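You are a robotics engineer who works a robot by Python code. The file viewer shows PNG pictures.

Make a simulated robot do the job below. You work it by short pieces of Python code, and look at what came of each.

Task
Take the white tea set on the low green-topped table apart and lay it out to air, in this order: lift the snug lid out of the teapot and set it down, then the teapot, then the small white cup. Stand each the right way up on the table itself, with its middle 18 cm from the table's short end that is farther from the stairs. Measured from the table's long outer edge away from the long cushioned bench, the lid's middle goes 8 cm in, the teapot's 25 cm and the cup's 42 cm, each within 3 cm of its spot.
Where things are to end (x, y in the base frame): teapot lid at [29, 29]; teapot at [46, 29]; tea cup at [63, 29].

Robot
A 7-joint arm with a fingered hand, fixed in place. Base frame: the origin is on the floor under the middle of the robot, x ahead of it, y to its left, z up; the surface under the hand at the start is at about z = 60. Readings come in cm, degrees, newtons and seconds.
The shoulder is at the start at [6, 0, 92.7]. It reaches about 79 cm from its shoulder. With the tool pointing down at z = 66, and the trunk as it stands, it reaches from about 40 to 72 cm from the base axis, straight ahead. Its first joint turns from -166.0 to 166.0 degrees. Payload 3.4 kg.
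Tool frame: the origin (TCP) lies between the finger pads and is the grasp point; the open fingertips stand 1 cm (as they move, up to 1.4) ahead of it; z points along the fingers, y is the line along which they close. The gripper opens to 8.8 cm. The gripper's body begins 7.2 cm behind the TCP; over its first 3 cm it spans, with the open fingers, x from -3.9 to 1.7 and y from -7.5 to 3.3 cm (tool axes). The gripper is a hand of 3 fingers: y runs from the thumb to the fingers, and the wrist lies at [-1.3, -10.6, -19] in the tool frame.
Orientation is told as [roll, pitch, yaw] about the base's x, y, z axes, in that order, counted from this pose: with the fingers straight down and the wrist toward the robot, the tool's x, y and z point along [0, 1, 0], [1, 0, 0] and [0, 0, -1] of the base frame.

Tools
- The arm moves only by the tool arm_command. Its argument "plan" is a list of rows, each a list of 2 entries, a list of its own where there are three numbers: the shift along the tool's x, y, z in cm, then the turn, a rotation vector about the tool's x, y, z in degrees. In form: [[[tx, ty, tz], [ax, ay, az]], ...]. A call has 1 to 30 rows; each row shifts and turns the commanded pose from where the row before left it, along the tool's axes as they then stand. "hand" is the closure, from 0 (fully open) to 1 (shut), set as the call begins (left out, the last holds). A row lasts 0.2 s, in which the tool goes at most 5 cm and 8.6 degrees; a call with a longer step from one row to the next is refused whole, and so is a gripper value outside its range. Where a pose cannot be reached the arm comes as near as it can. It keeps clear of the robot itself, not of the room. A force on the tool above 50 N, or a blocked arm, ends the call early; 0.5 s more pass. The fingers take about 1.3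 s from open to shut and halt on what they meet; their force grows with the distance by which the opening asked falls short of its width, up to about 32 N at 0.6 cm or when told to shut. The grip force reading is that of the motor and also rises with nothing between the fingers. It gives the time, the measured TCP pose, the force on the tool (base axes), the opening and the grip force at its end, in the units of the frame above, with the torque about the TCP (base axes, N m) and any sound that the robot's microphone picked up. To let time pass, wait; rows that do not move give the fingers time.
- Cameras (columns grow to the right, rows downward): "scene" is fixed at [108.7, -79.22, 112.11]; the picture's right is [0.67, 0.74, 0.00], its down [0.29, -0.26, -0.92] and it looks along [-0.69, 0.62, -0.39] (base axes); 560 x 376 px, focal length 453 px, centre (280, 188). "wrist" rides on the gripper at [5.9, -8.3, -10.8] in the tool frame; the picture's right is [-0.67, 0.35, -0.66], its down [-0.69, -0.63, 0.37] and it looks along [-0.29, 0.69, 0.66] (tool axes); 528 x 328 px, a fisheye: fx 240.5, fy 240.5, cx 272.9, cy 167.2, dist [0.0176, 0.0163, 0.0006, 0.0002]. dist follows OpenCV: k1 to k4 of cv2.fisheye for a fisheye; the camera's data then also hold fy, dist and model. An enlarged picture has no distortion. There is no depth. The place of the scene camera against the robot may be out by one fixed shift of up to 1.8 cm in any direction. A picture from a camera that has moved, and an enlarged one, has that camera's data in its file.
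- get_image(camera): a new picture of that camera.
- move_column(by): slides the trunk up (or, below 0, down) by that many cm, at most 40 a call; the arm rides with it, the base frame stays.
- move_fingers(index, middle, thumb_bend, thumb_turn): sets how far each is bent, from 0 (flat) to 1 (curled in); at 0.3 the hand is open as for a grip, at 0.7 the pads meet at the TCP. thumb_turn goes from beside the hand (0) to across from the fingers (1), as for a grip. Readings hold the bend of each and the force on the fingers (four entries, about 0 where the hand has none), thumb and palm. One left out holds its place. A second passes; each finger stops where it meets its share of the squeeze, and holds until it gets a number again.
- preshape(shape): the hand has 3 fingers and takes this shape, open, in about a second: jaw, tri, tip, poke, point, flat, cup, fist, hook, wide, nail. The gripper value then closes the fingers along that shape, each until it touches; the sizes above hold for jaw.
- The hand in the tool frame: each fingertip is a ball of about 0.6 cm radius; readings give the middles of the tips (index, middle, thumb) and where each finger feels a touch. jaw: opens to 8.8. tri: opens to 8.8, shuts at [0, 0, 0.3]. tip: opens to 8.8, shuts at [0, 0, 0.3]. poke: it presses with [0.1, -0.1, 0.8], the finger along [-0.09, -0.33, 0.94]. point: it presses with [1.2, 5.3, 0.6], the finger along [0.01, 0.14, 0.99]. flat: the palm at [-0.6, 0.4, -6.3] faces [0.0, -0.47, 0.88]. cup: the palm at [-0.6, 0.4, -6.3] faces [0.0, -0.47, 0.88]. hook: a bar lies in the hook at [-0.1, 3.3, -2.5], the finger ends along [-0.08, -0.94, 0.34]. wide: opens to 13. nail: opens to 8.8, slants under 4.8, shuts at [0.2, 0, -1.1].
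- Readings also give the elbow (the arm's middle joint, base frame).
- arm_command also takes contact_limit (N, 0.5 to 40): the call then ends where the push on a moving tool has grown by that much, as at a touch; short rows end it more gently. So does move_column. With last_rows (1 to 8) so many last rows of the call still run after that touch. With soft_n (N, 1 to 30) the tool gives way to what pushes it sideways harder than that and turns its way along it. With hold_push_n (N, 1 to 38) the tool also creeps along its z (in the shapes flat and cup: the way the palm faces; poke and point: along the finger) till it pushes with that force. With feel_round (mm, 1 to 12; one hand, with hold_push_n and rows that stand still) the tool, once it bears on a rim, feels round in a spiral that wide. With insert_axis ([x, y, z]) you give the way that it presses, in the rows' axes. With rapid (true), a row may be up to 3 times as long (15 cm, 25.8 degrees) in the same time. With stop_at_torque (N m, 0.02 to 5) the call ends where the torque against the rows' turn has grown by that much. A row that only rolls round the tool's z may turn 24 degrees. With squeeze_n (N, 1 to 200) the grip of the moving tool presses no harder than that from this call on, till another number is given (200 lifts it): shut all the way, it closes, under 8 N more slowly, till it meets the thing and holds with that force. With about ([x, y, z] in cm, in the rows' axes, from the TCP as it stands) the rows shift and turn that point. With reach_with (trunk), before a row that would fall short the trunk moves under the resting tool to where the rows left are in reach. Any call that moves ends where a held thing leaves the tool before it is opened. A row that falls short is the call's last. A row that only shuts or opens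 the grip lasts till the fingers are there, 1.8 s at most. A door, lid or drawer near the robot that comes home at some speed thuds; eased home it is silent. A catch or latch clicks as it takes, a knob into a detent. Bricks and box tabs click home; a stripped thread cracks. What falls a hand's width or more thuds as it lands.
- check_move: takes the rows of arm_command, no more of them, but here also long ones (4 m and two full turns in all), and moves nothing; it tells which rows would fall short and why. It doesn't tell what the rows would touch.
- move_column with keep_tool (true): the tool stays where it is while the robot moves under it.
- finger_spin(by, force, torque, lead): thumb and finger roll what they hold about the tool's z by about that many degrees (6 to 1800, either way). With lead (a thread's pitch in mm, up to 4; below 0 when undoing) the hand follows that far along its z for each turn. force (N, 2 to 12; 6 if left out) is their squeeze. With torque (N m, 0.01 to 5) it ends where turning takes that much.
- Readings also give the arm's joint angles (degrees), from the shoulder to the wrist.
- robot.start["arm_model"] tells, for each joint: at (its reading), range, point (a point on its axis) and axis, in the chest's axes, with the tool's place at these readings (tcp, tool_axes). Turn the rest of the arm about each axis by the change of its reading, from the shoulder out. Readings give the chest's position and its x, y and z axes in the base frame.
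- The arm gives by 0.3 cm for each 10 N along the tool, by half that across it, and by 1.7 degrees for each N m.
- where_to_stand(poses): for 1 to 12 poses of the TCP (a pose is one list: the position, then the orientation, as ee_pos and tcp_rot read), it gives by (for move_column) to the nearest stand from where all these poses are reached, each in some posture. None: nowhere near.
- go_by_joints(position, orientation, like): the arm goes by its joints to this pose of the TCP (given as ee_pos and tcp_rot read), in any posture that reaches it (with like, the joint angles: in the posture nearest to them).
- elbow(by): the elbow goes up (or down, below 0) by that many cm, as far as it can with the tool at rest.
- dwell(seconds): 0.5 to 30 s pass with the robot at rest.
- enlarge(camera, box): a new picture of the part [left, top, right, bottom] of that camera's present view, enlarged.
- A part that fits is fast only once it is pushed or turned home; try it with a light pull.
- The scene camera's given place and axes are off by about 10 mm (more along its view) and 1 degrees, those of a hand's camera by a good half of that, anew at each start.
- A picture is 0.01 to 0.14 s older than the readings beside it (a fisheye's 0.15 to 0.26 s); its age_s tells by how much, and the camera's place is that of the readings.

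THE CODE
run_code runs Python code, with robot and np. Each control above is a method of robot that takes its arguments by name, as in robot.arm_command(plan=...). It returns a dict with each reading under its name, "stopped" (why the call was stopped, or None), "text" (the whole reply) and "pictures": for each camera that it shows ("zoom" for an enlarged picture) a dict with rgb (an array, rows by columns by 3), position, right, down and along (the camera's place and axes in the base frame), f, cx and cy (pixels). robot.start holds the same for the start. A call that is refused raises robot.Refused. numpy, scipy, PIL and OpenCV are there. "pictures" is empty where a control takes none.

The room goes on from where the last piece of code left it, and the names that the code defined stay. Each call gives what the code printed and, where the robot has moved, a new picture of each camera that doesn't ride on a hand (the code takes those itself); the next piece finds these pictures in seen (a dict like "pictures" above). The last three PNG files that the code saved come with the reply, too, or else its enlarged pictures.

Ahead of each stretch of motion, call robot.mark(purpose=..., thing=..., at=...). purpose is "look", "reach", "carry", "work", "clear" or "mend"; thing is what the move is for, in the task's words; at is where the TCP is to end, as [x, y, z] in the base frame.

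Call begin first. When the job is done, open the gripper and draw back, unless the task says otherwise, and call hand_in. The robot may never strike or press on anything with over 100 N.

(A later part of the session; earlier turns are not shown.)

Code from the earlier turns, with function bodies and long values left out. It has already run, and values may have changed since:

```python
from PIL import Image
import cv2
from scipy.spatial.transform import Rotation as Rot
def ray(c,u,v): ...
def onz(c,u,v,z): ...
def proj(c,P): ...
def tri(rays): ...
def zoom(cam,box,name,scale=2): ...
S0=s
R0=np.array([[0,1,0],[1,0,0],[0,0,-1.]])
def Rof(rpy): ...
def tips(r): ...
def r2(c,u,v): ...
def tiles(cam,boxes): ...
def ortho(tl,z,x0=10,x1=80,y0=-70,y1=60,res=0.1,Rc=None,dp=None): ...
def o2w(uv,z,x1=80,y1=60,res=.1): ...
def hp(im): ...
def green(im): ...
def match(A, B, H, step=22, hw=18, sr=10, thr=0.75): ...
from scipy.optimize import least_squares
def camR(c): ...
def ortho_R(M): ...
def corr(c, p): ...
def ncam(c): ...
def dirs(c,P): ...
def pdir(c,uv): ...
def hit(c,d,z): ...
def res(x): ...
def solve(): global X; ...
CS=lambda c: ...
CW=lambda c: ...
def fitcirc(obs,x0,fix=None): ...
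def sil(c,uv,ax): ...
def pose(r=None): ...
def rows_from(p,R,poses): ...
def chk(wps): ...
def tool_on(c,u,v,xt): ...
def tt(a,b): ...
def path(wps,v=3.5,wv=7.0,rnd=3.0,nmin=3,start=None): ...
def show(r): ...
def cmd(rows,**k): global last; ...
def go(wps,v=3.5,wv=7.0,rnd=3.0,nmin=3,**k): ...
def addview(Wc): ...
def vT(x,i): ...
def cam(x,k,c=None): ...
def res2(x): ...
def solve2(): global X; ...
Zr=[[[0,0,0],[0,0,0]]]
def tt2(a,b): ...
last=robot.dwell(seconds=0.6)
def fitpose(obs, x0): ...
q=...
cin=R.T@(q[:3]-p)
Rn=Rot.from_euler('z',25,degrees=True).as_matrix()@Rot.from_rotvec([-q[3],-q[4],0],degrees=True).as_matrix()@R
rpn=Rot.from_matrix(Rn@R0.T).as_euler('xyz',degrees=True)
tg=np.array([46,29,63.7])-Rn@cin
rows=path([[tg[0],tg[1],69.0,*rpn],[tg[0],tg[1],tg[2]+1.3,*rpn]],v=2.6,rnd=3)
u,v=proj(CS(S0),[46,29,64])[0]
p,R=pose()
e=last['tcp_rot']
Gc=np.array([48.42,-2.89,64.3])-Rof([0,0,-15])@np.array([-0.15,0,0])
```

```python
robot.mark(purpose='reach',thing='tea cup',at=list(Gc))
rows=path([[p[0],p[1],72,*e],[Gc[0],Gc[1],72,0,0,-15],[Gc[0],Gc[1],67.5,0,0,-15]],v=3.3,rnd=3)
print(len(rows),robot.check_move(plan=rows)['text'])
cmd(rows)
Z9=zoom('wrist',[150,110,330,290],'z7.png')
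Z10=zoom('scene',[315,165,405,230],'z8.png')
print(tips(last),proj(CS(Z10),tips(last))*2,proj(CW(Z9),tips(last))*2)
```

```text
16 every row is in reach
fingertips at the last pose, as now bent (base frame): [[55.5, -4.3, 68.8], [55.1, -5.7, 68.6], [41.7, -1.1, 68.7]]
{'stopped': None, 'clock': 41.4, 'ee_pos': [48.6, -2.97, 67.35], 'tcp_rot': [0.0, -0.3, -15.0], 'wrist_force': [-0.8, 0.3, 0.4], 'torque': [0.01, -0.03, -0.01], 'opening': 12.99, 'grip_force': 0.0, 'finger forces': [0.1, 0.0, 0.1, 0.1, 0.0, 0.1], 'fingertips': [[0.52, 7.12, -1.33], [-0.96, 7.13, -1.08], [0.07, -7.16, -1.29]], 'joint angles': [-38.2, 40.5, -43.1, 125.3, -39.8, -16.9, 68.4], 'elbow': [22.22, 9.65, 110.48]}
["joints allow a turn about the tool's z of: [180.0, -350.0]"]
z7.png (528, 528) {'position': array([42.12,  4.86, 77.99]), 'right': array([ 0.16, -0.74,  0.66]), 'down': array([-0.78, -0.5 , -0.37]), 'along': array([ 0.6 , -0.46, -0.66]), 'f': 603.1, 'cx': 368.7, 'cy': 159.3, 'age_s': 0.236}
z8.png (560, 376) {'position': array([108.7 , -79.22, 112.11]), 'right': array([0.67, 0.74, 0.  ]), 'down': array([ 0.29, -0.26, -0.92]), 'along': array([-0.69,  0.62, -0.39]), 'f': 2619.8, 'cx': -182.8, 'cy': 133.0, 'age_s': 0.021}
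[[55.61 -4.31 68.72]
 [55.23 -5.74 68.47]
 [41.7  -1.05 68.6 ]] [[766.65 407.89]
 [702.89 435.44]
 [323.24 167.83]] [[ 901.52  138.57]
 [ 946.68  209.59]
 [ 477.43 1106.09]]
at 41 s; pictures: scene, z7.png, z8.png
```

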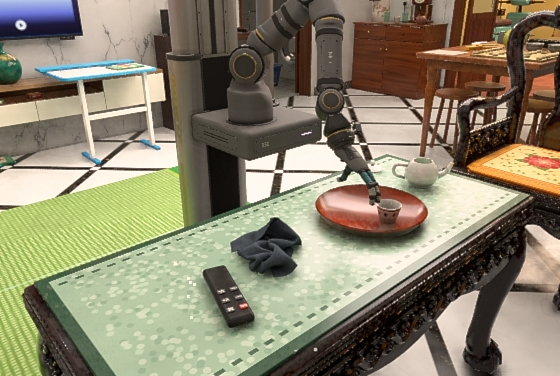

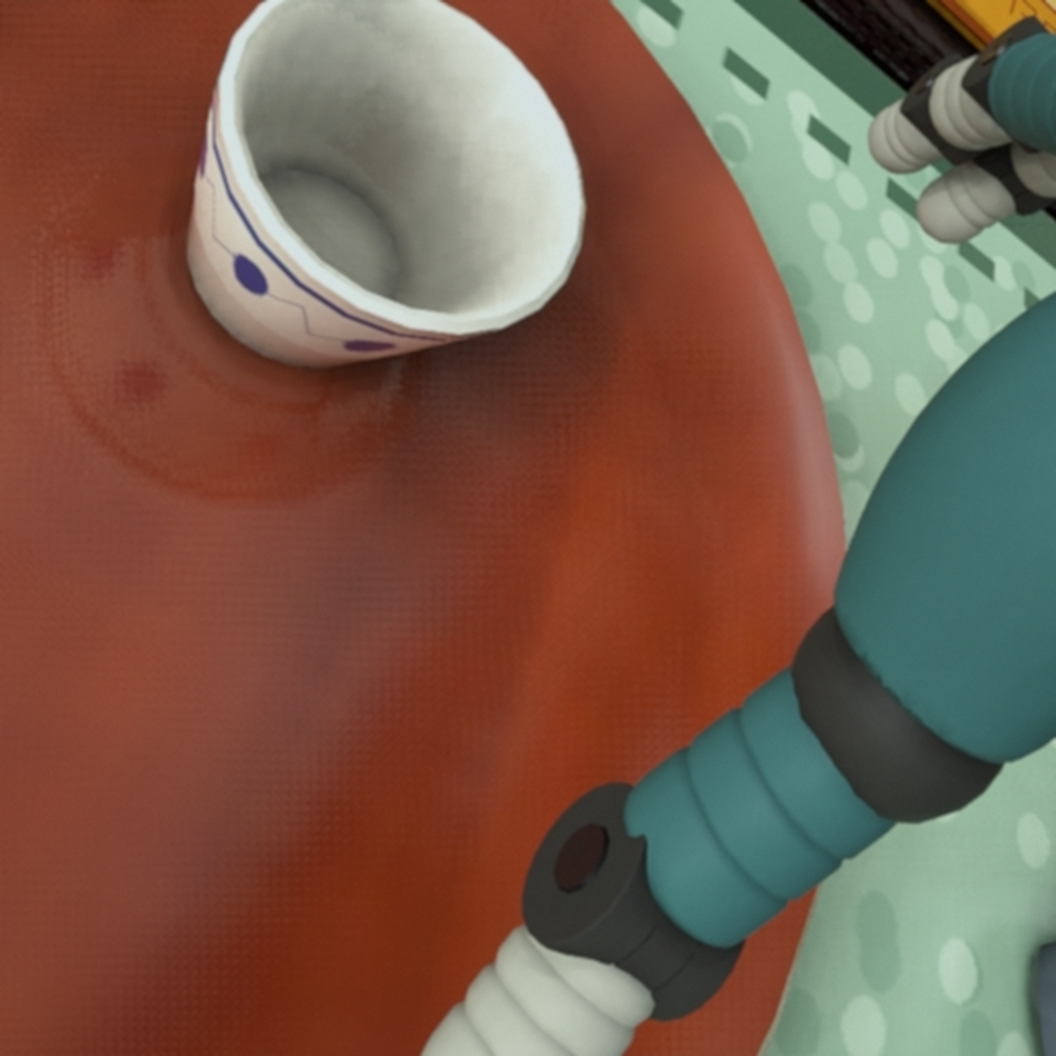

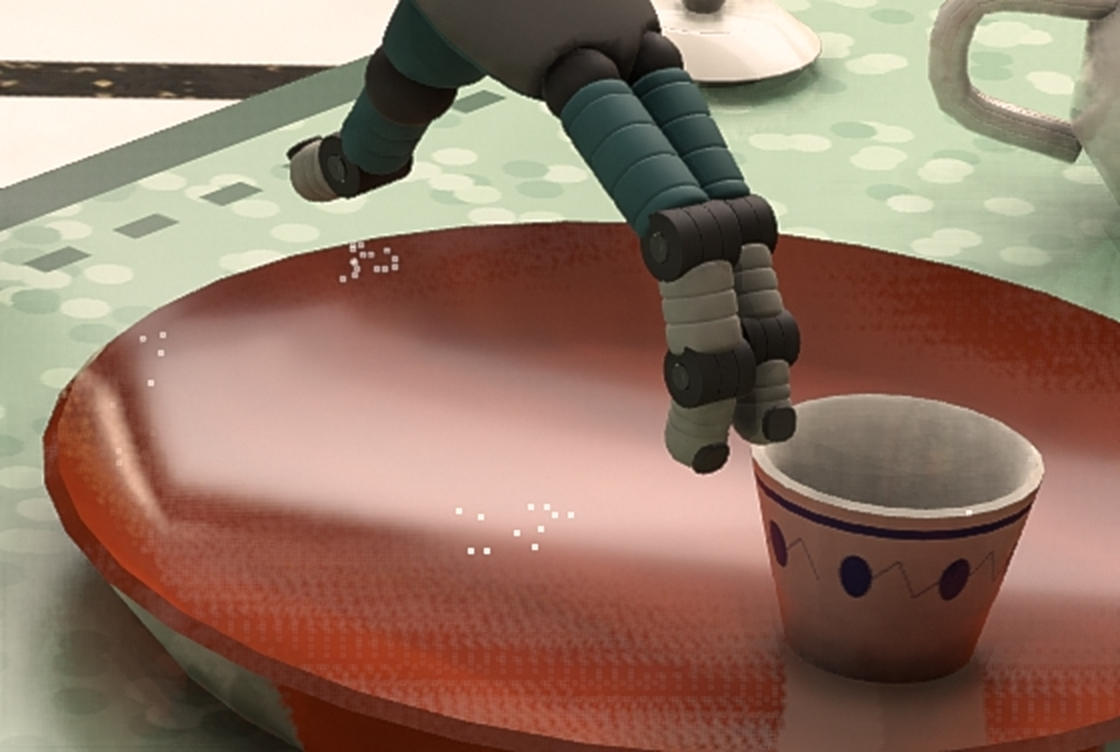

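```python
cup2=fitcirc([(CS(Z10),[(752,452),(765,478),(820,505),(900,518),(980,513),(1030,492),(1044,466),(1020,430),(960,402),(890,394),(820,401)]),(CW(Z9),[(218,85),(235,30),(222,150),(265,235),(340,300),(440,335),(530,315),(575,262),(585,205),(560,120),(500,45)])],[54,1,65,2.88])
fitcirc([(CS(Z10),[(790,650),(830,673),(890,682),(945,675),(972,655)])],[54,1,60.7,1.8],cup2[:2])
S1=robot.get_image(camera='scene')['pictures']['scene']
d=np.abs(S1['rgb'].astype(int)-S0['rgb'].astype(int)).max(2)
Image.fromarray(np.clip(d*4,0,255).astype(np.uint8)).resize((1120,752)).save('d.png')
Z11=zoom('scene',[305,140,465,247],'z8.png')
print(last['text'])
```

```text
[53.56  2.24 65.01  3.09] rms 0.424
[53.56  2.24 61.3   2.69] rms 0.229
z8.png (560, 376) {'position': array([108.7 , -79.22, 112.11]), 'right': array([0.67, 0.74, 0.  ]), 'down': array([ 0.29, -0.26, -0.92]), 'along': array([-0.69,  0.62, -0.39]), 'f': 1585.1, 'cx': -87.5, 'cy': 168.8, 'age_s': 0.021}
clock: 41.4
ee_pos: [48.6, -2.97, 67.35]
tcp_rot: [0.0, -0.3, -15.0]
wrist_force: [-0.8, 0.3, 0.4]
torque: [0.01, -0.03, -0.01]
opening: 12.99
grip_force: 0.0
shape: wide
bend: [0.12, 0.15, 0.0, 1.0]
finger forces: [0.1, 0.0, 0.1, 0.1, 0.0, 0.1]
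fingertips: [[0.52, 7.12, -1.33], [-0.96, 7.13, -1.08], [0.07, -7.16, -1.29]]
joint angles: [-38.2, 40.5, -43.1, 125.3, -39.8, -16.9, 68.4]
elbow: [22.22, 9.65, 110.48]
joints allow a turn about the tool's z of: [180.0, -350.0]
trunk travel left (down, up): [-40.0, 19.0]
chest position: [0.08, 0.18, 92.62]
chest axes: [[1.0, -0.0001, -0.0004], [0.0001, 1.0, -0.0007], [0.0004, 0.0007, 1.0]]
at 41 s; pictures: d.png, z8.png
```

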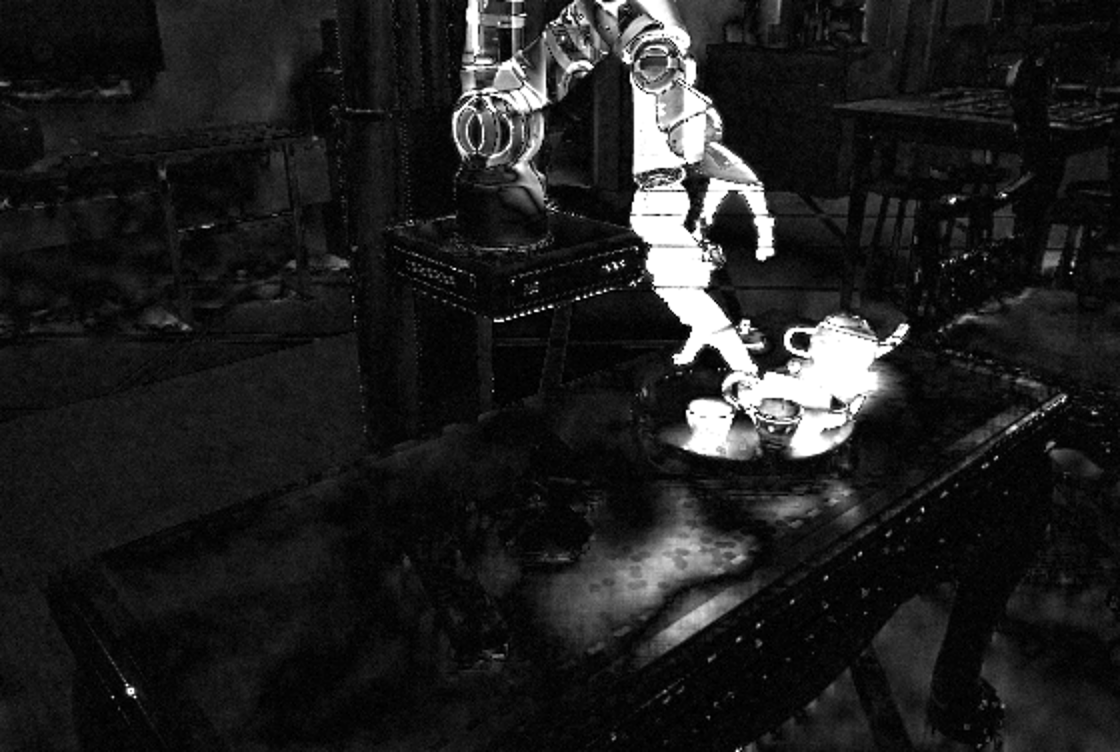

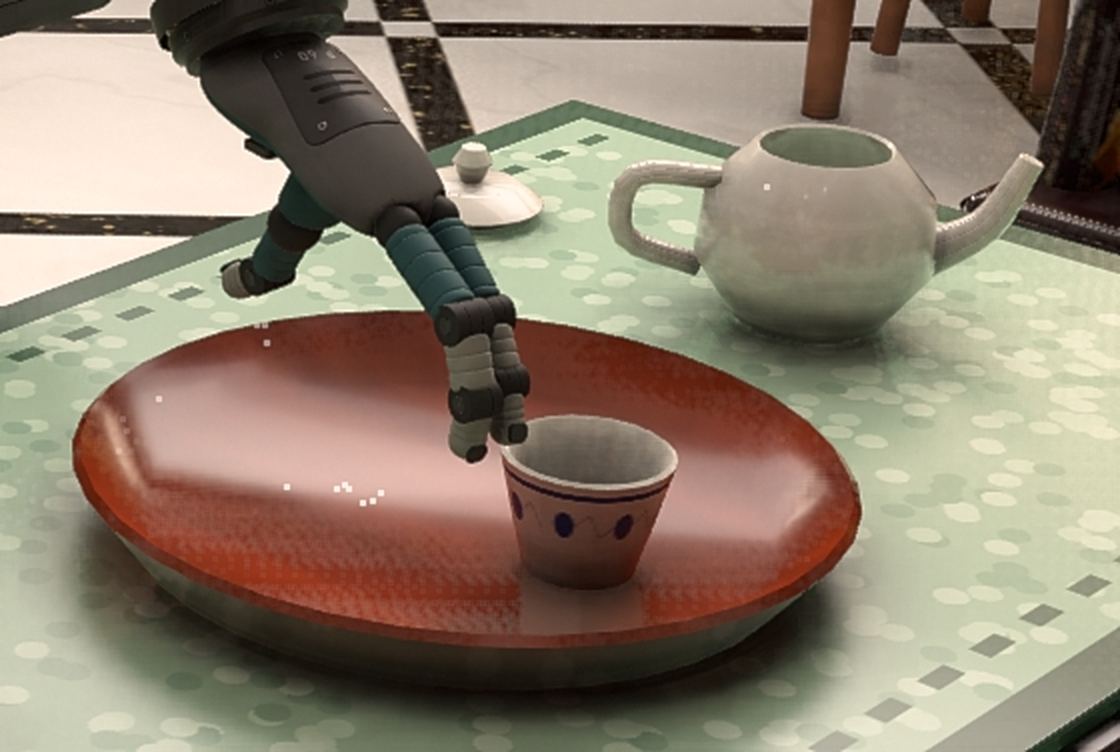

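```python
def fit1(c,uv,z):
    P=hit(c,pdir(c,np.array(uv)/2),z)
    f=least_squares(lambda q:np.hypot(P[:,0]-q[0],P[:,1]-q[1])-q[2],[*P[:,:2].mean(0),2.8]);print(f.x,np.sqrt(np.mean(f.fun**2)));return f.x
fit1(CS(Z10),[(752,452),(765,478),(820,505),(900,518),(980,513),(1030,492),(1044,466),(1020,430),(960,402),(890,394),(820,401)],64.97)
fit1(CW(Z9),[(218,85),(235,30),(222,150),(265,235),(340,300),(440,335),(530,315),(575,262),(585,205),(560,120),(500,45)],64.97)
last=robot.dwell(seconds=1.0);show(last)
Z9=zoom('wrist',[140,70,320,250],'z7.png')
Z10=zoom('scene',[345,175,435,240],'z8.png')
```

```text
[53.96  2.63  2.97] 0.09666488766817703
[52.94  1.71  2.91] 0.01686769502555185
{'stopped': None, 'clock': 42.5, 'ee_pos': [48.6, -2.97, 67.34], 'tcp_rot': [0.0, -0.3, -15.1], 'wrist_force': [-0.5, -0.8, 0.2], 'torque': [0.01, -0.02, -0.02], 'opening': 12.99, 'grip_force': 0.1, 'finger forces': [0.1, 0.1, 0.1, 0.1, 0.1, 0.0], 'fingertips': [[0.52, 7.12, -1.33], [-0.96, 7.13, -1.08], [0.07, -7.16, -1.29]], 'joint angles': [-38.3, 40.5, -43.1, 125.3, -39.8, -16.9, 68.4], 'elbow': [22.22, 9.65, 110.48]}
['mean force: [-0.11, -0.04, -0.1]']
z7.png (528, 528) {'position': array([42.12,  4.85, 78.  ]), 'right': array([ 0.16, -0.74,  0.66]), 'down': array([-0.78, -0.5 , -0.37]), 'along': array([ 0.6 , -0.46, -0.66]), 'f': 606.0, 'cx': 396.9, 'cy': 287.1, 'age_s': 0.24}
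z8.png (560, 376) {'position': array([108.7 , -79.22, 112.11]), 'right': array([0.67, 0.74, 0.  ]), 'down': array([ 0.29, -0.26, -0.92]), 'along': array([-0.69,  0.62, -0.39]), 'f': 2619.8, 'cx': -356.3, 'cy': 75.2, 'age_s': 0.025}
at 42 s; pictures: scene, z7.png, z8.png
```

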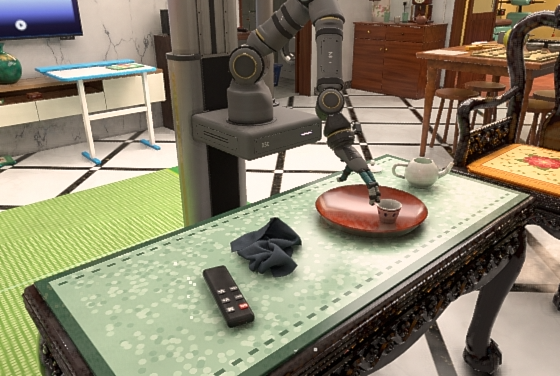

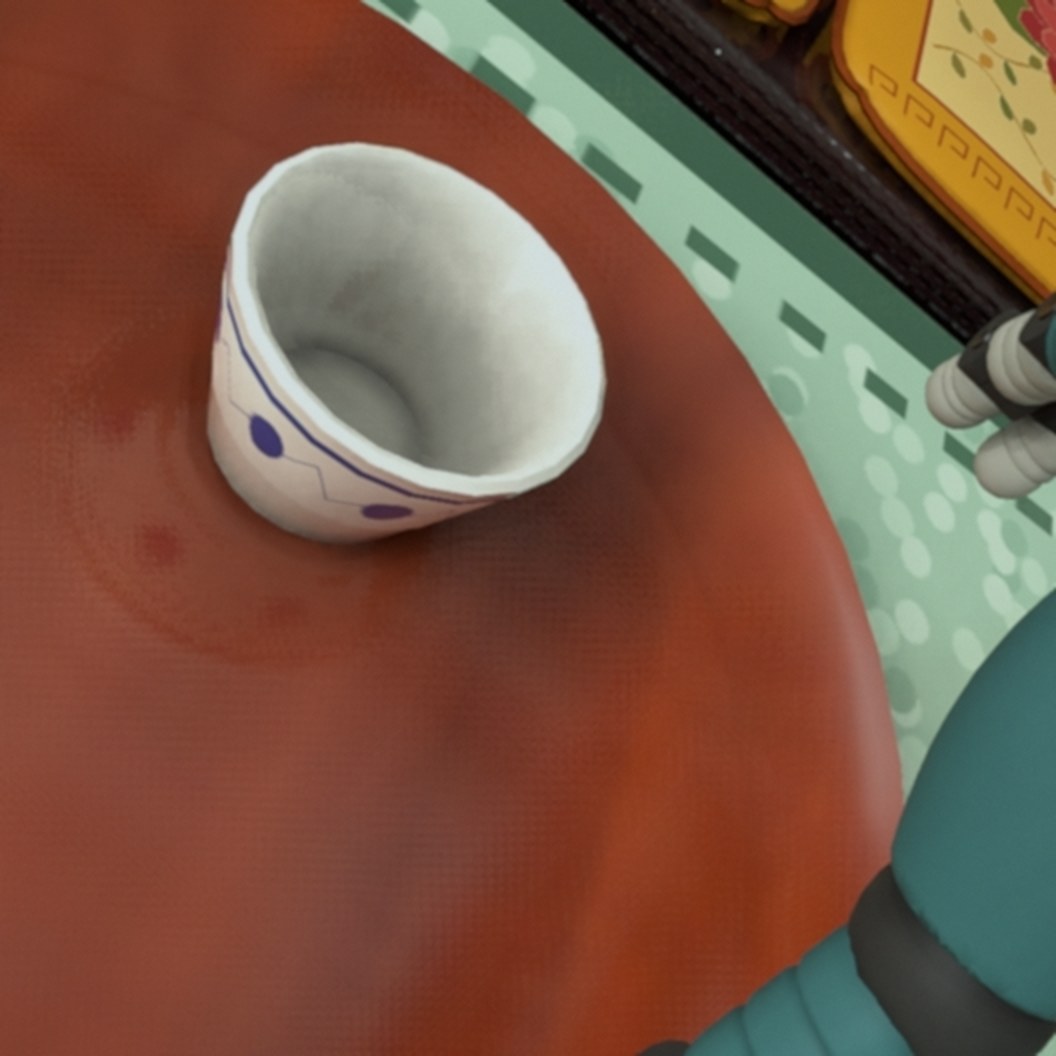

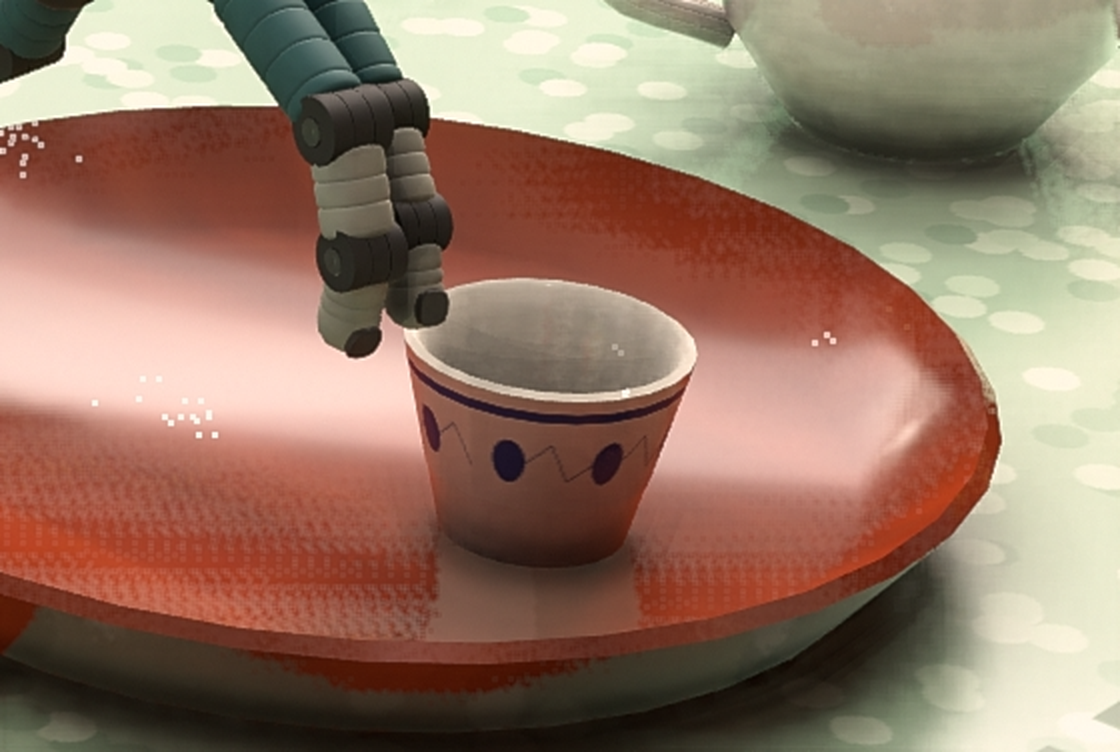

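```python
ps=[(404,338),(418,363),(472,390),(552,402),(632,397),(683,376),(697,350),(673,314),(612,286),(542,278),(472,285)]
pw=[(230,250),(247,190),(300,153),(360,142),(450,168),(530,222),(585,300),(606,385),(590,445),(530,490),(460,495),(370,465),(285,395),(240,320)]
fit1(CS(Z10),ps,64.97);fit1(CW(Z9),pw,64.97)
cup2=fitcirc([(CS(Z10),ps),(CW(Z9),pw)],[54,2,65,2.88])
Gc=np.array([cup2[0],cup2[1],64.3])-Rof([0,0,-10])@np.array([-0.15,0,0]);print(Gc)
```

```text
[53.94  2.63  2.98] 0.09881704540496582
[54.03  2.72  2.93] 0.015461167104753561
[54.    2.68 64.97  2.95] rms 0.083
[54.02  2.83 64.3 ]
at 42 s; pictures: none, as the robot has not moved
```

```python
robot.mark(purpose='reach',thing='tea cup',at=list(Gc))
go([[Gc[0],Gc[1],67.8,0,0,-10],[Gc[0],Gc[1],66.4,0,0,-10]],v=2.2,rnd=1.5,hand=0.35)
Z9=zoom('wrist',[160,110,340,290],'z7.png')
Z10=zoom('scene',[345,170,435,235],'z8.png')
def overlay(Z,c,name,circs):
    im=cv2.resize(Z['rgb'],None,fx=2,fy=2,interpolation=cv2.INTER_CUBIC)
    for x,y,z,r in circs:
        a=np.linspace(0,2*np.pi,40)
        for uv in proj(c,np.c_[x+r*np.cos(a),y+r*np.sin(a),np.full(40,z)])*2: cv2.circle(im,tuple(map(int,uv)),2,(0,0,255),-1)
    Image.fromarray(im).save(name)
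overlay(Z9,CW(Z9),'z7.png',[cup2]);overlay(Z10,CS(Z10),'z8.png',[cup2])
```

```text
{'stopped': None, 'clock': 44.5, 'ee_pos': [54.0, 2.93, 66.49], 'tcp_rot': [0.2, 0.2, -9.7], 'wrist_force': [0.1, -0.7, 0.5], 'torque': [-0.02, 0.02, 0.01], 'opening': 8.46, 'grip_force': 0.1, 'finger forces': [0.0, 0.1, 0.0, 0.1, 0.1, 0.0], 'fingertips': [[0.47, 4.8, 0.29], [-0.93, 4.81, 0.39], [0.02, -4.72, 0.25]], 'joint angles': [-31.3, 43.6, -29.5, 110.8, -45.4, -7.5, 71.9], 'elbow': [24.13, 9.0, 109.4]}
["joints allow a turn about the tool's z of: [130.0, -150.0]"]
z7.png (528, 528) {'position': array([46.87, 10.1 , 77.33]), 'right': array([ 0.23, -0.72,  0.65]), 'down': array([-0.74, -0.57, -0.37]), 'along': array([ 0.63, -0.4 , -0.66]), 'f': 610.0, 'cx': 337.3, 'cy': 159.8, 'age_s': 0.249}
z8.png (560, 376) {'position': array([108.7 , -79.22, 112.11]), 'right': array([0.67, 0.74, 0.  ]), 'down': array([ 0.29, -0.26, -0.92]), 'along': array([-0.69,  0.62, -0.39]), 'f': 2619.8, 'cx': -356.3, 'cy': 104.1, 'age_s': 0.034}
at 44 s; pictures: scene, z7.png, z8.png
```

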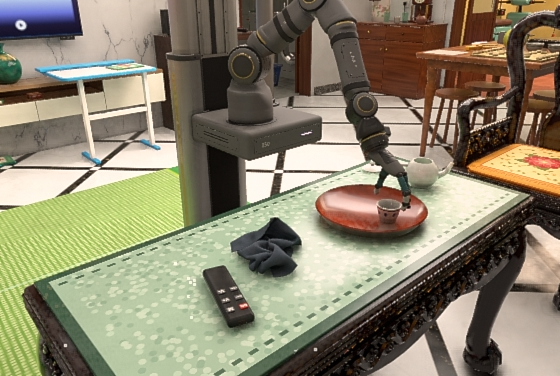

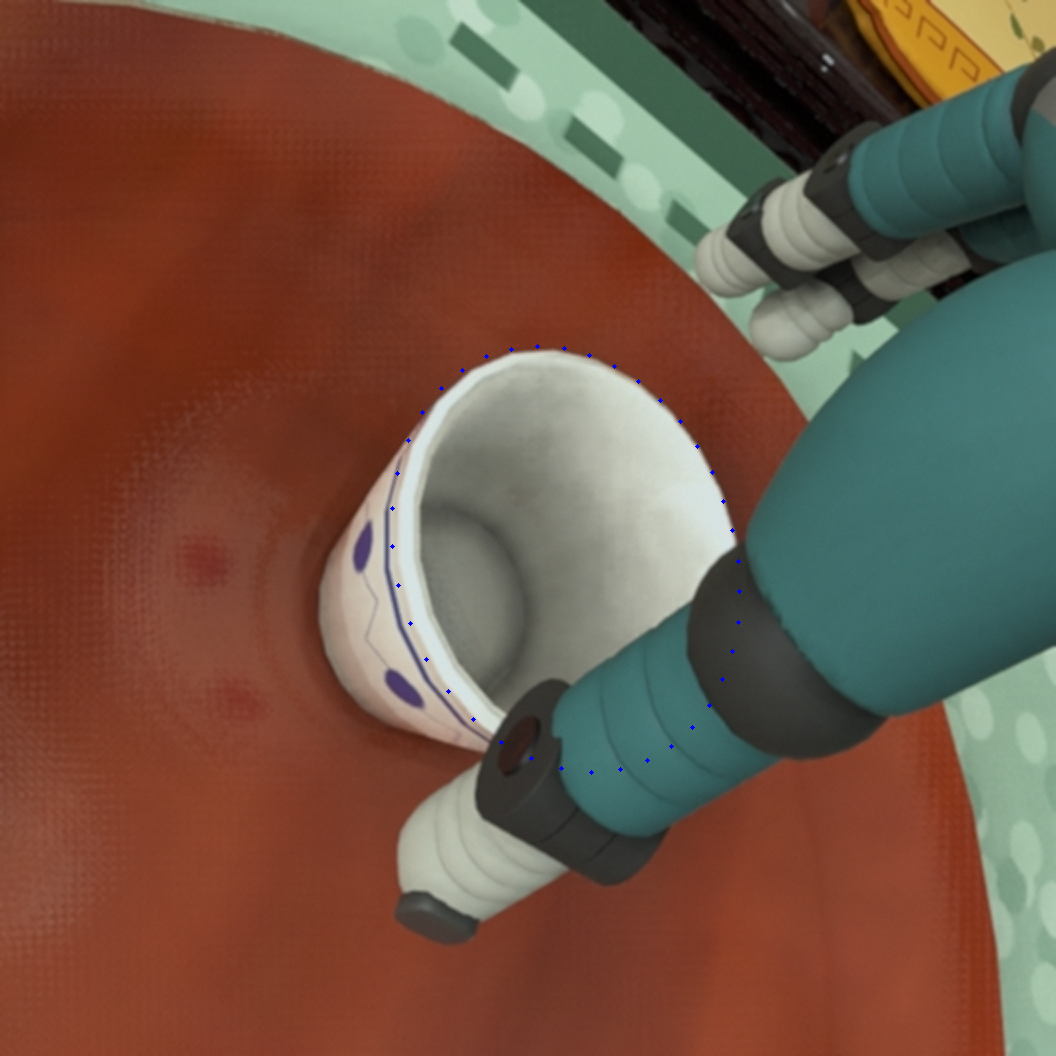

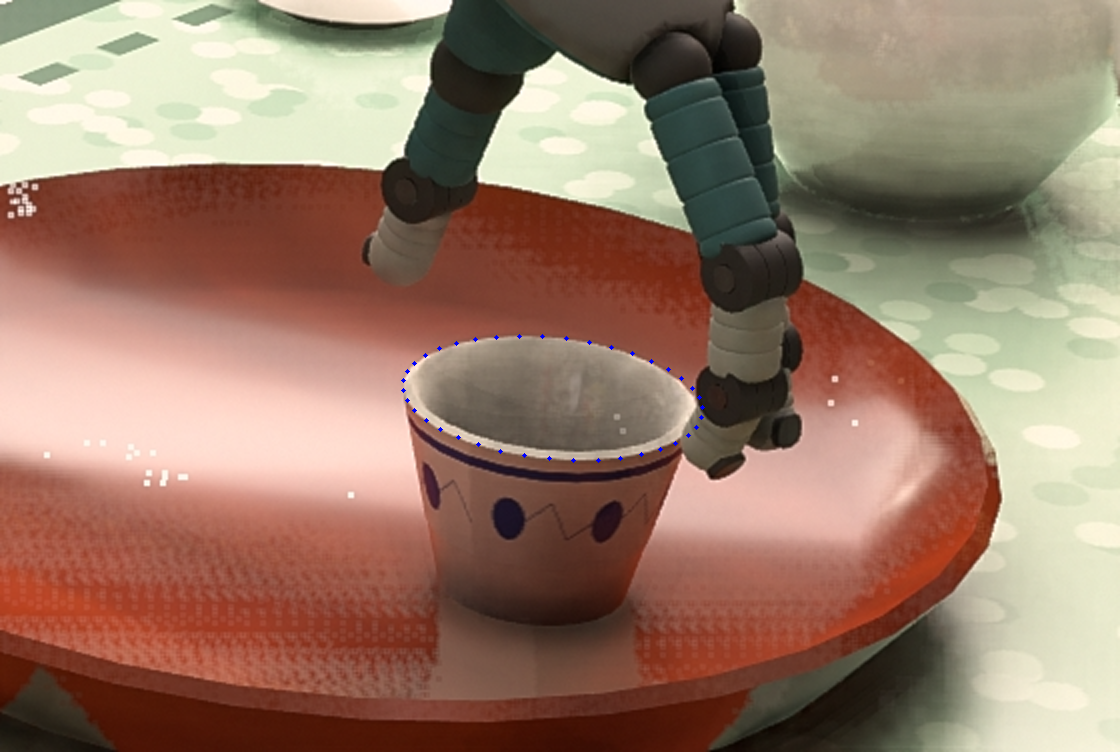

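```python
robot.mark(purpose='reach',thing='tea cup',at=list(Gc))
go([[Gc[0],Gc[1],64.3,0,0,-10]],v=1.0,contact_limit=3)
if not last['stopped']:
    cmd(Zr*8,hand=1.0,squeeze_n=10)
Z9=zoom('wrist',[160,110,340,290],'z7.png')
Z10=zoom('scene',[345,170,435,235],'z8.png')
```

```text
{'stopped': None, 'clock': 46.1, 'ee_pos': [53.87, 2.76, 64.3], 'tcp_rot': [-0.1, -0.2, -10.2], 'wrist_force': [-0.1, 0.7, -0.7], 'torque': [0.0, 0.04, -0.02], 'opening': 8.47, 'grip_force': 0.1, 'finger forces': [0.0, 0.1, 0.1, 0.1, 0.0, 0.0], 'fingertips': [[0.47, 4.8, 0.29], [-0.87, 4.81, 0.28], [-0.07, -4.91, 0.22]], 'joint angles': [-35.5, 49.6, -34.0, 110.3, -40.5, -11.7, 72.2], 'elbow': [24.71, 10.78, 107.59]}
["joints allow a turn about the tool's z of: [130.0, -140.0]"]
{'stopped': None, 'clock': 49.5, 'ee_pos': [53.86, 2.77, 64.27], 'tcp_rot': [-0.1, -0.1, -10.3], 'wrist_force': [0.8, -0.3, 0.0], 'torque': [0.01, 0.02, 0.0], 'opening': 4.32, 'grip_force': 9.8, 'finger forces': [6.1, 3.9, 0.0, 0.0, 9.9, 0.0], 'fingertips': [[0.42, 2.85, 0.23], [-0.98, 2.6, 0.41], [-0.01, -3.07, 0.28]], 'joint angles': [-35.6, 49.7, -34.1, 110.3, -40.5, -11.8, 72.3], 'elbow': [24.82, 11.06, 107.21]}
['mean force: [-0.08, -0.06, -0.15]', 'touch: [[0.46, 2.41, 0.28], [-0.72, 2.18, 0.29], [-0.09, -2.64, 0.12]]', "joints allow a turn about the tool's z of: [130.0, -140.0]"]
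z7.png (528, 528) {'position': array([46.68, 10.09, 74.99]), 'right': array([ 0.22, -0.72,  0.66]), 'down': array([-0.74, -0.56, -0.37]), 'along': array([ 0.64, -0.4 , -0.66]), 'f': 610.0, 'cx': 337.3, 'cy': 159.8, 'age_s': 0.26}
z8.png (560, 376) {'position': array([108.7 , -79.22, 112.11]), 'right': array([0.67, 0.74, 0.  ]), 'down': array([ 0.29, -0.26, -0.92]), 'along': array([-0.69,  0.62, -0.39]), 'f': 2619.8, 'cx': -356.3, 'cy': 104.1, 'age_s': 0.045}
at 49 s; pictures: scene, z7.png, z8.png
```

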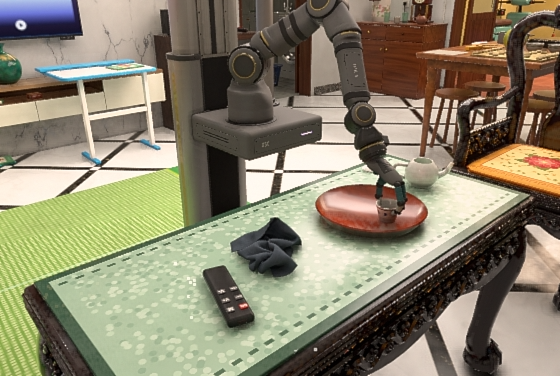

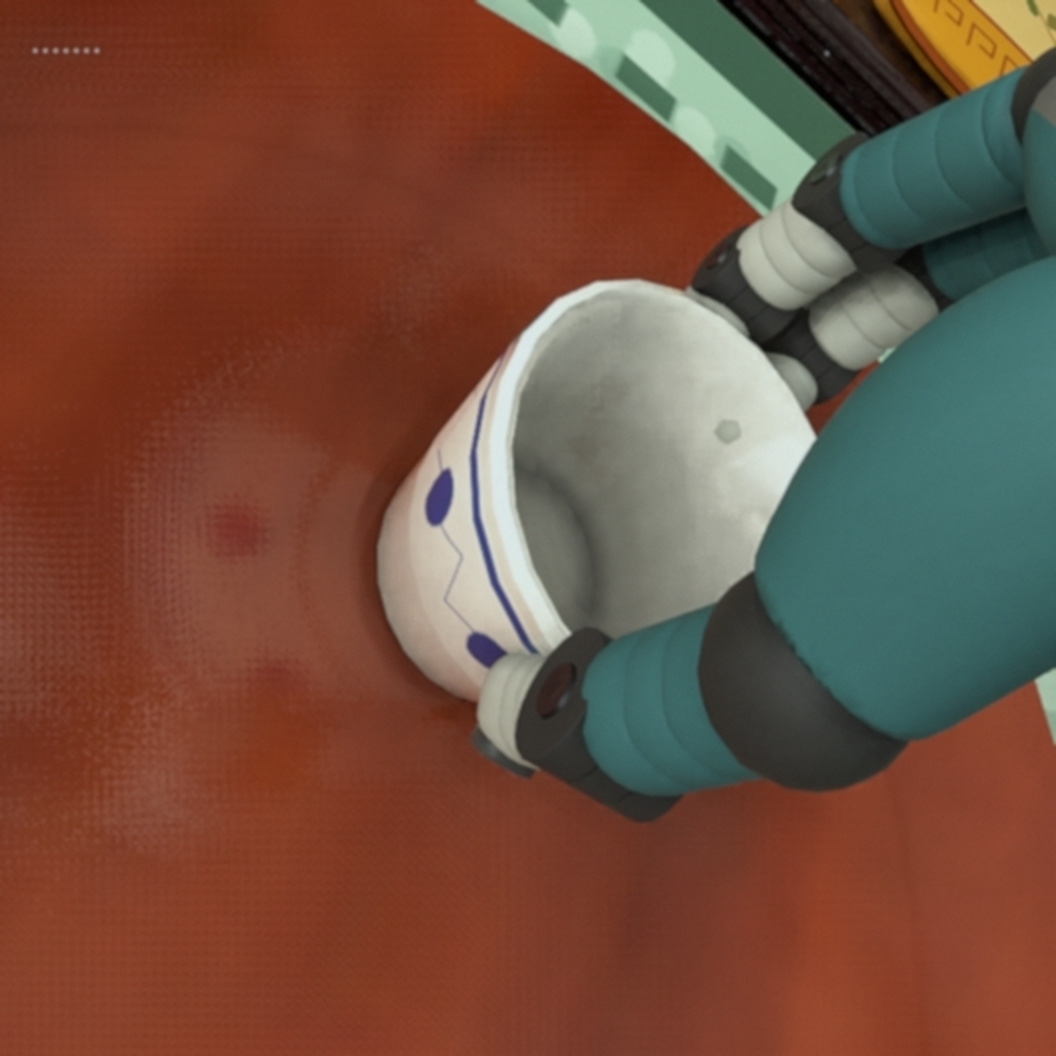

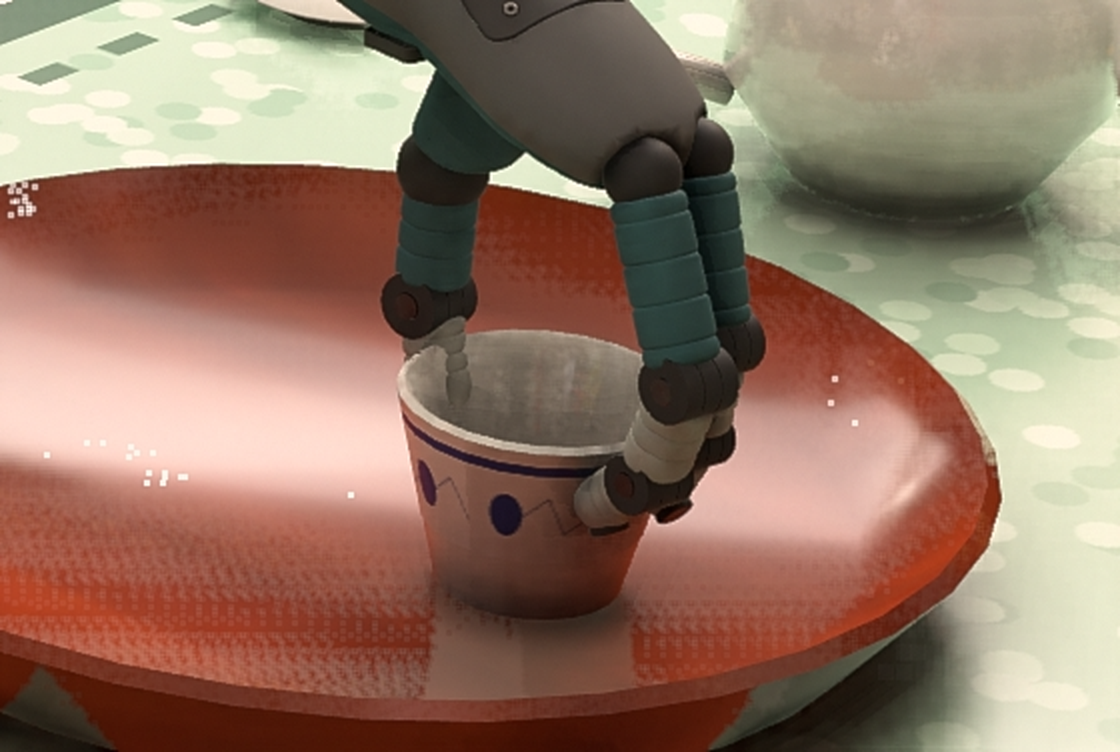

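```python
p,R=pose()
tg=np.array([63,29,63.5])-Rof([0,0,15])@np.array([-0.15,-0.1,0]);print(tg)
robot.mark(purpose='carry',thing='tea cup',at=list(tg))
rows=path([[p[0],p[1],69.3,0,0,-10],[tg[0],tg[1],69,0,0,15],[tg[0],tg[1],64.6,0,0,15]],v=2.8,rnd=2.5)
c=robot.check_move(plan=rows)['text'];print(len(rows),c)
assert 'every row is in reach' in c
cmd(rows)
Z9=zoom('wrist',[160,110,340,290],'z7.png')
u,v=proj(CS(S0),[63,29,63])[0];print(u,v)
Z10=zoom('scene',[int(u-60),int(v-44),int(u+36),int(v+20)],'z8.png')
```

```text
[63.06 29.17 63.5 ]
15 every row is in reach
fingertips at the last pose, as now bent (base frame): [[65.6, 30.5, 64.3], [65.8, 29.1, 64.2], [60.2, 28.5, 64.3]]
{'stopped': None, 'clock': 52.9, 'ee_pos': [63.04, 29.3, 64.51], 'tcp_rot': [0.1, 0.1, 14.9], 'wrist_force': [0.0, 0.5, 0.1], 'torque': [0.02, -0.03, 0.02], 'opening': 4.27, 'grip_force': 10.0, 'finger forces': [6.0, 3.9, 0.0, 0.0, 10.0, 0.1], 'fingertips': [[0.42, 2.85, 0.23], [-0.98, 2.6, 0.41], [-0.08, -3.01, 0.22]], 'joint angles': [-20.4, 71.5, 16.0, 53.6, -48.6, 24.8, 44.9], 'elbow': [29.85, 9.79, 97.74]}
['touch: [[0.46, 2.38, 0.3], [-0.78, 2.19, 0.27], [0.0, -2.58, 0.23]]', "joints allow a turn about the tool's z of: [30.0, -40.0]"]
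z7.png (528, 528) {'position': array([53.41, 32.93, 75.36]), 'right': array([ 0.51, -0.56,  0.66]), 'down': array([-0.43, -0.82, -0.37]), 'along': array([ 0.75, -0.1 , -0.66]), 'f': 610.0, 'cx': 337.3, 'cy': 159.8, 'age_s': 0.234}
478.6785021705762 192.67920082269282
z8.png (560, 376) {'position': array([108.7 , -79.22, 112.11]), 'right': array([0.67, 0.74, 0.  ]), 'down': array([ 0.29, -0.26, -0.92]), 'along': array([-0.69,  0.62, -0.39]), 'f': 2641.9, 'cx': -805.0, 'cy': 234.7, 'age_s': 0.019}
at 53 s; pictures: scene, z7.png, z8.png
```

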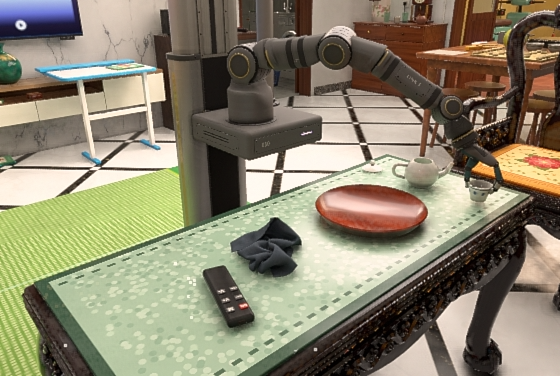

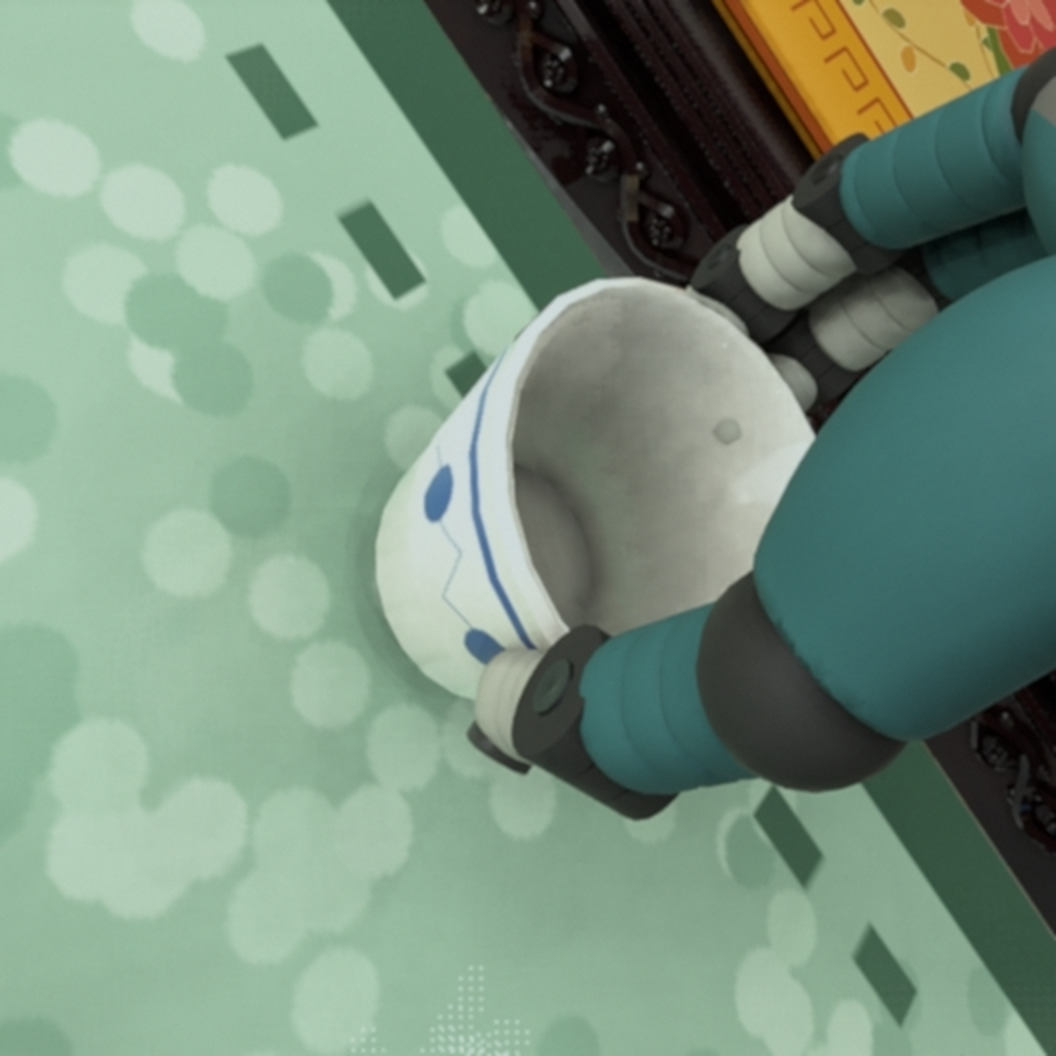

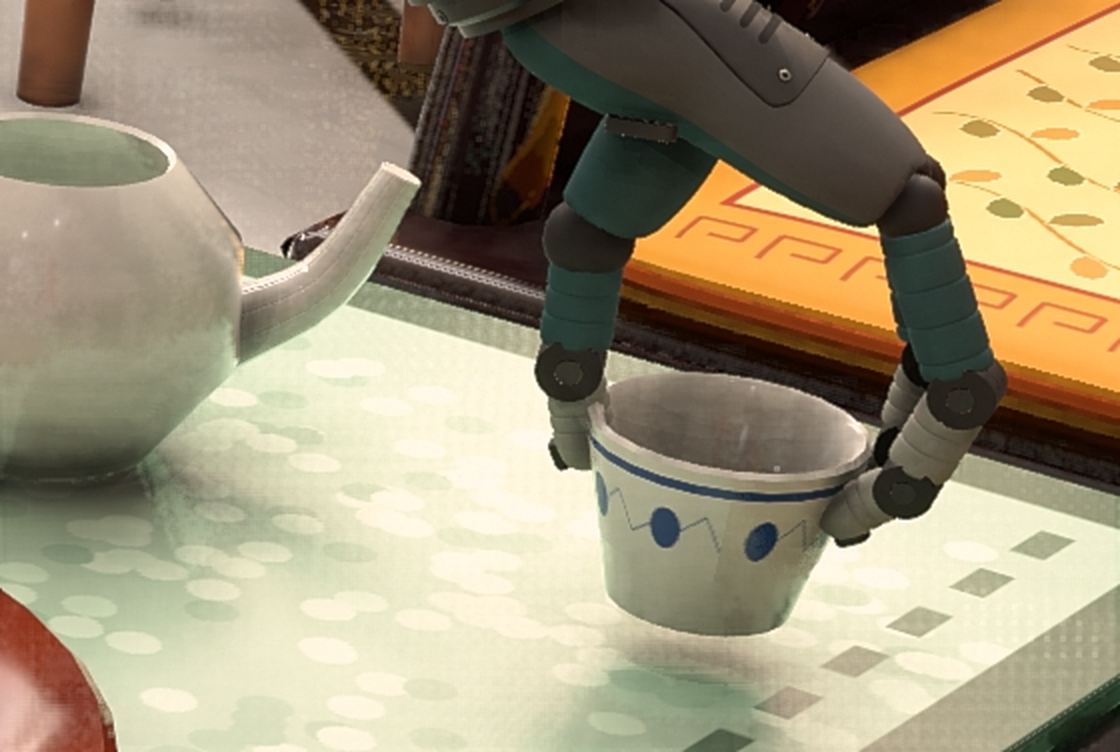

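```python
robot.mark(purpose='carry',thing='tea cup',at=list(tg))
cmd([[[0,0,d],[0,0,0]] for d in (.3,.25,.2,.15,.15,.15,.15,.15,.15,.15)],contact_limit=2.5)
Z9=zoom('wrist',[160,110,340,290],'z7.png')
Z10=zoom('scene',[int(u-60),int(v-44),int(u+36),int(v+20)],'z8.png')
```

```text
{'stopped': "stopped in row 9: the force on the tool changed by as much as was asked; the commanded pose now lies on the row's line, as far along as the tool got", 'clock': 55.1, 'ee_pos': [63.05, 29.36, 63.5], 'tcp_rot': [0.1, 0.0, 14.9], 'wrist_force': [-0.8, 0.7, 1.2], 'torque': [0.01, 0.01, -0.04], 'opening': 4.31, 'grip_force': 10.1, 'finger forces': [6.0, 3.9, 0.1, 0.0, 9.9, 0.1], 'fingertips': [[0.42, 2.85, 0.23], [-0.89, 2.64, 0.31], [-0.08, -3.01, 0.22]], 'joint angles': [-20.9, 73.4, 15.2, 52.2, -48.7, 24.0, 45.4], 'elbow': [30.13, 10.15, 97.23]}
['touch: [[0.44, 2.47, 0.2], [-1.0, 2.19, 0.34], [-0.02, -2.57, 0.31]]', "joints allow a turn about the tool's z of: [30.0, -40.0]", "stopped in row 9: the force on the tool changed by as much as was asked; the commanded pose now lies on the row's line, as far along as the tool got"]
z7.png (528, 528) {'position': array([53.23, 32.71, 74.12]), 'right': array([ 0.51, -0.56,  0.66]), 'down': array([-0.43, -0.83, -0.37]), 'along': array([ 0.75, -0.1 , -0.66]), 'f': 610.0, 'cx': 337.3, 'cy': 159.8, 'age_s': 0.254}
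z8.png (560, 376) {'position': array([108.7 , -79.22, 112.11]), 'right': array([0.67, 0.74, 0.  ]), 'down': array([ 0.29, -0.26, -0.92]), 'along': array([-0.69,  0.62, -0.39]), 'f': 2641.9, 'cx': -805.0, 'cy': 234.7, 'age_s': 0.039}
at 55 s; pictures: scene, z7.png, z8.png
```

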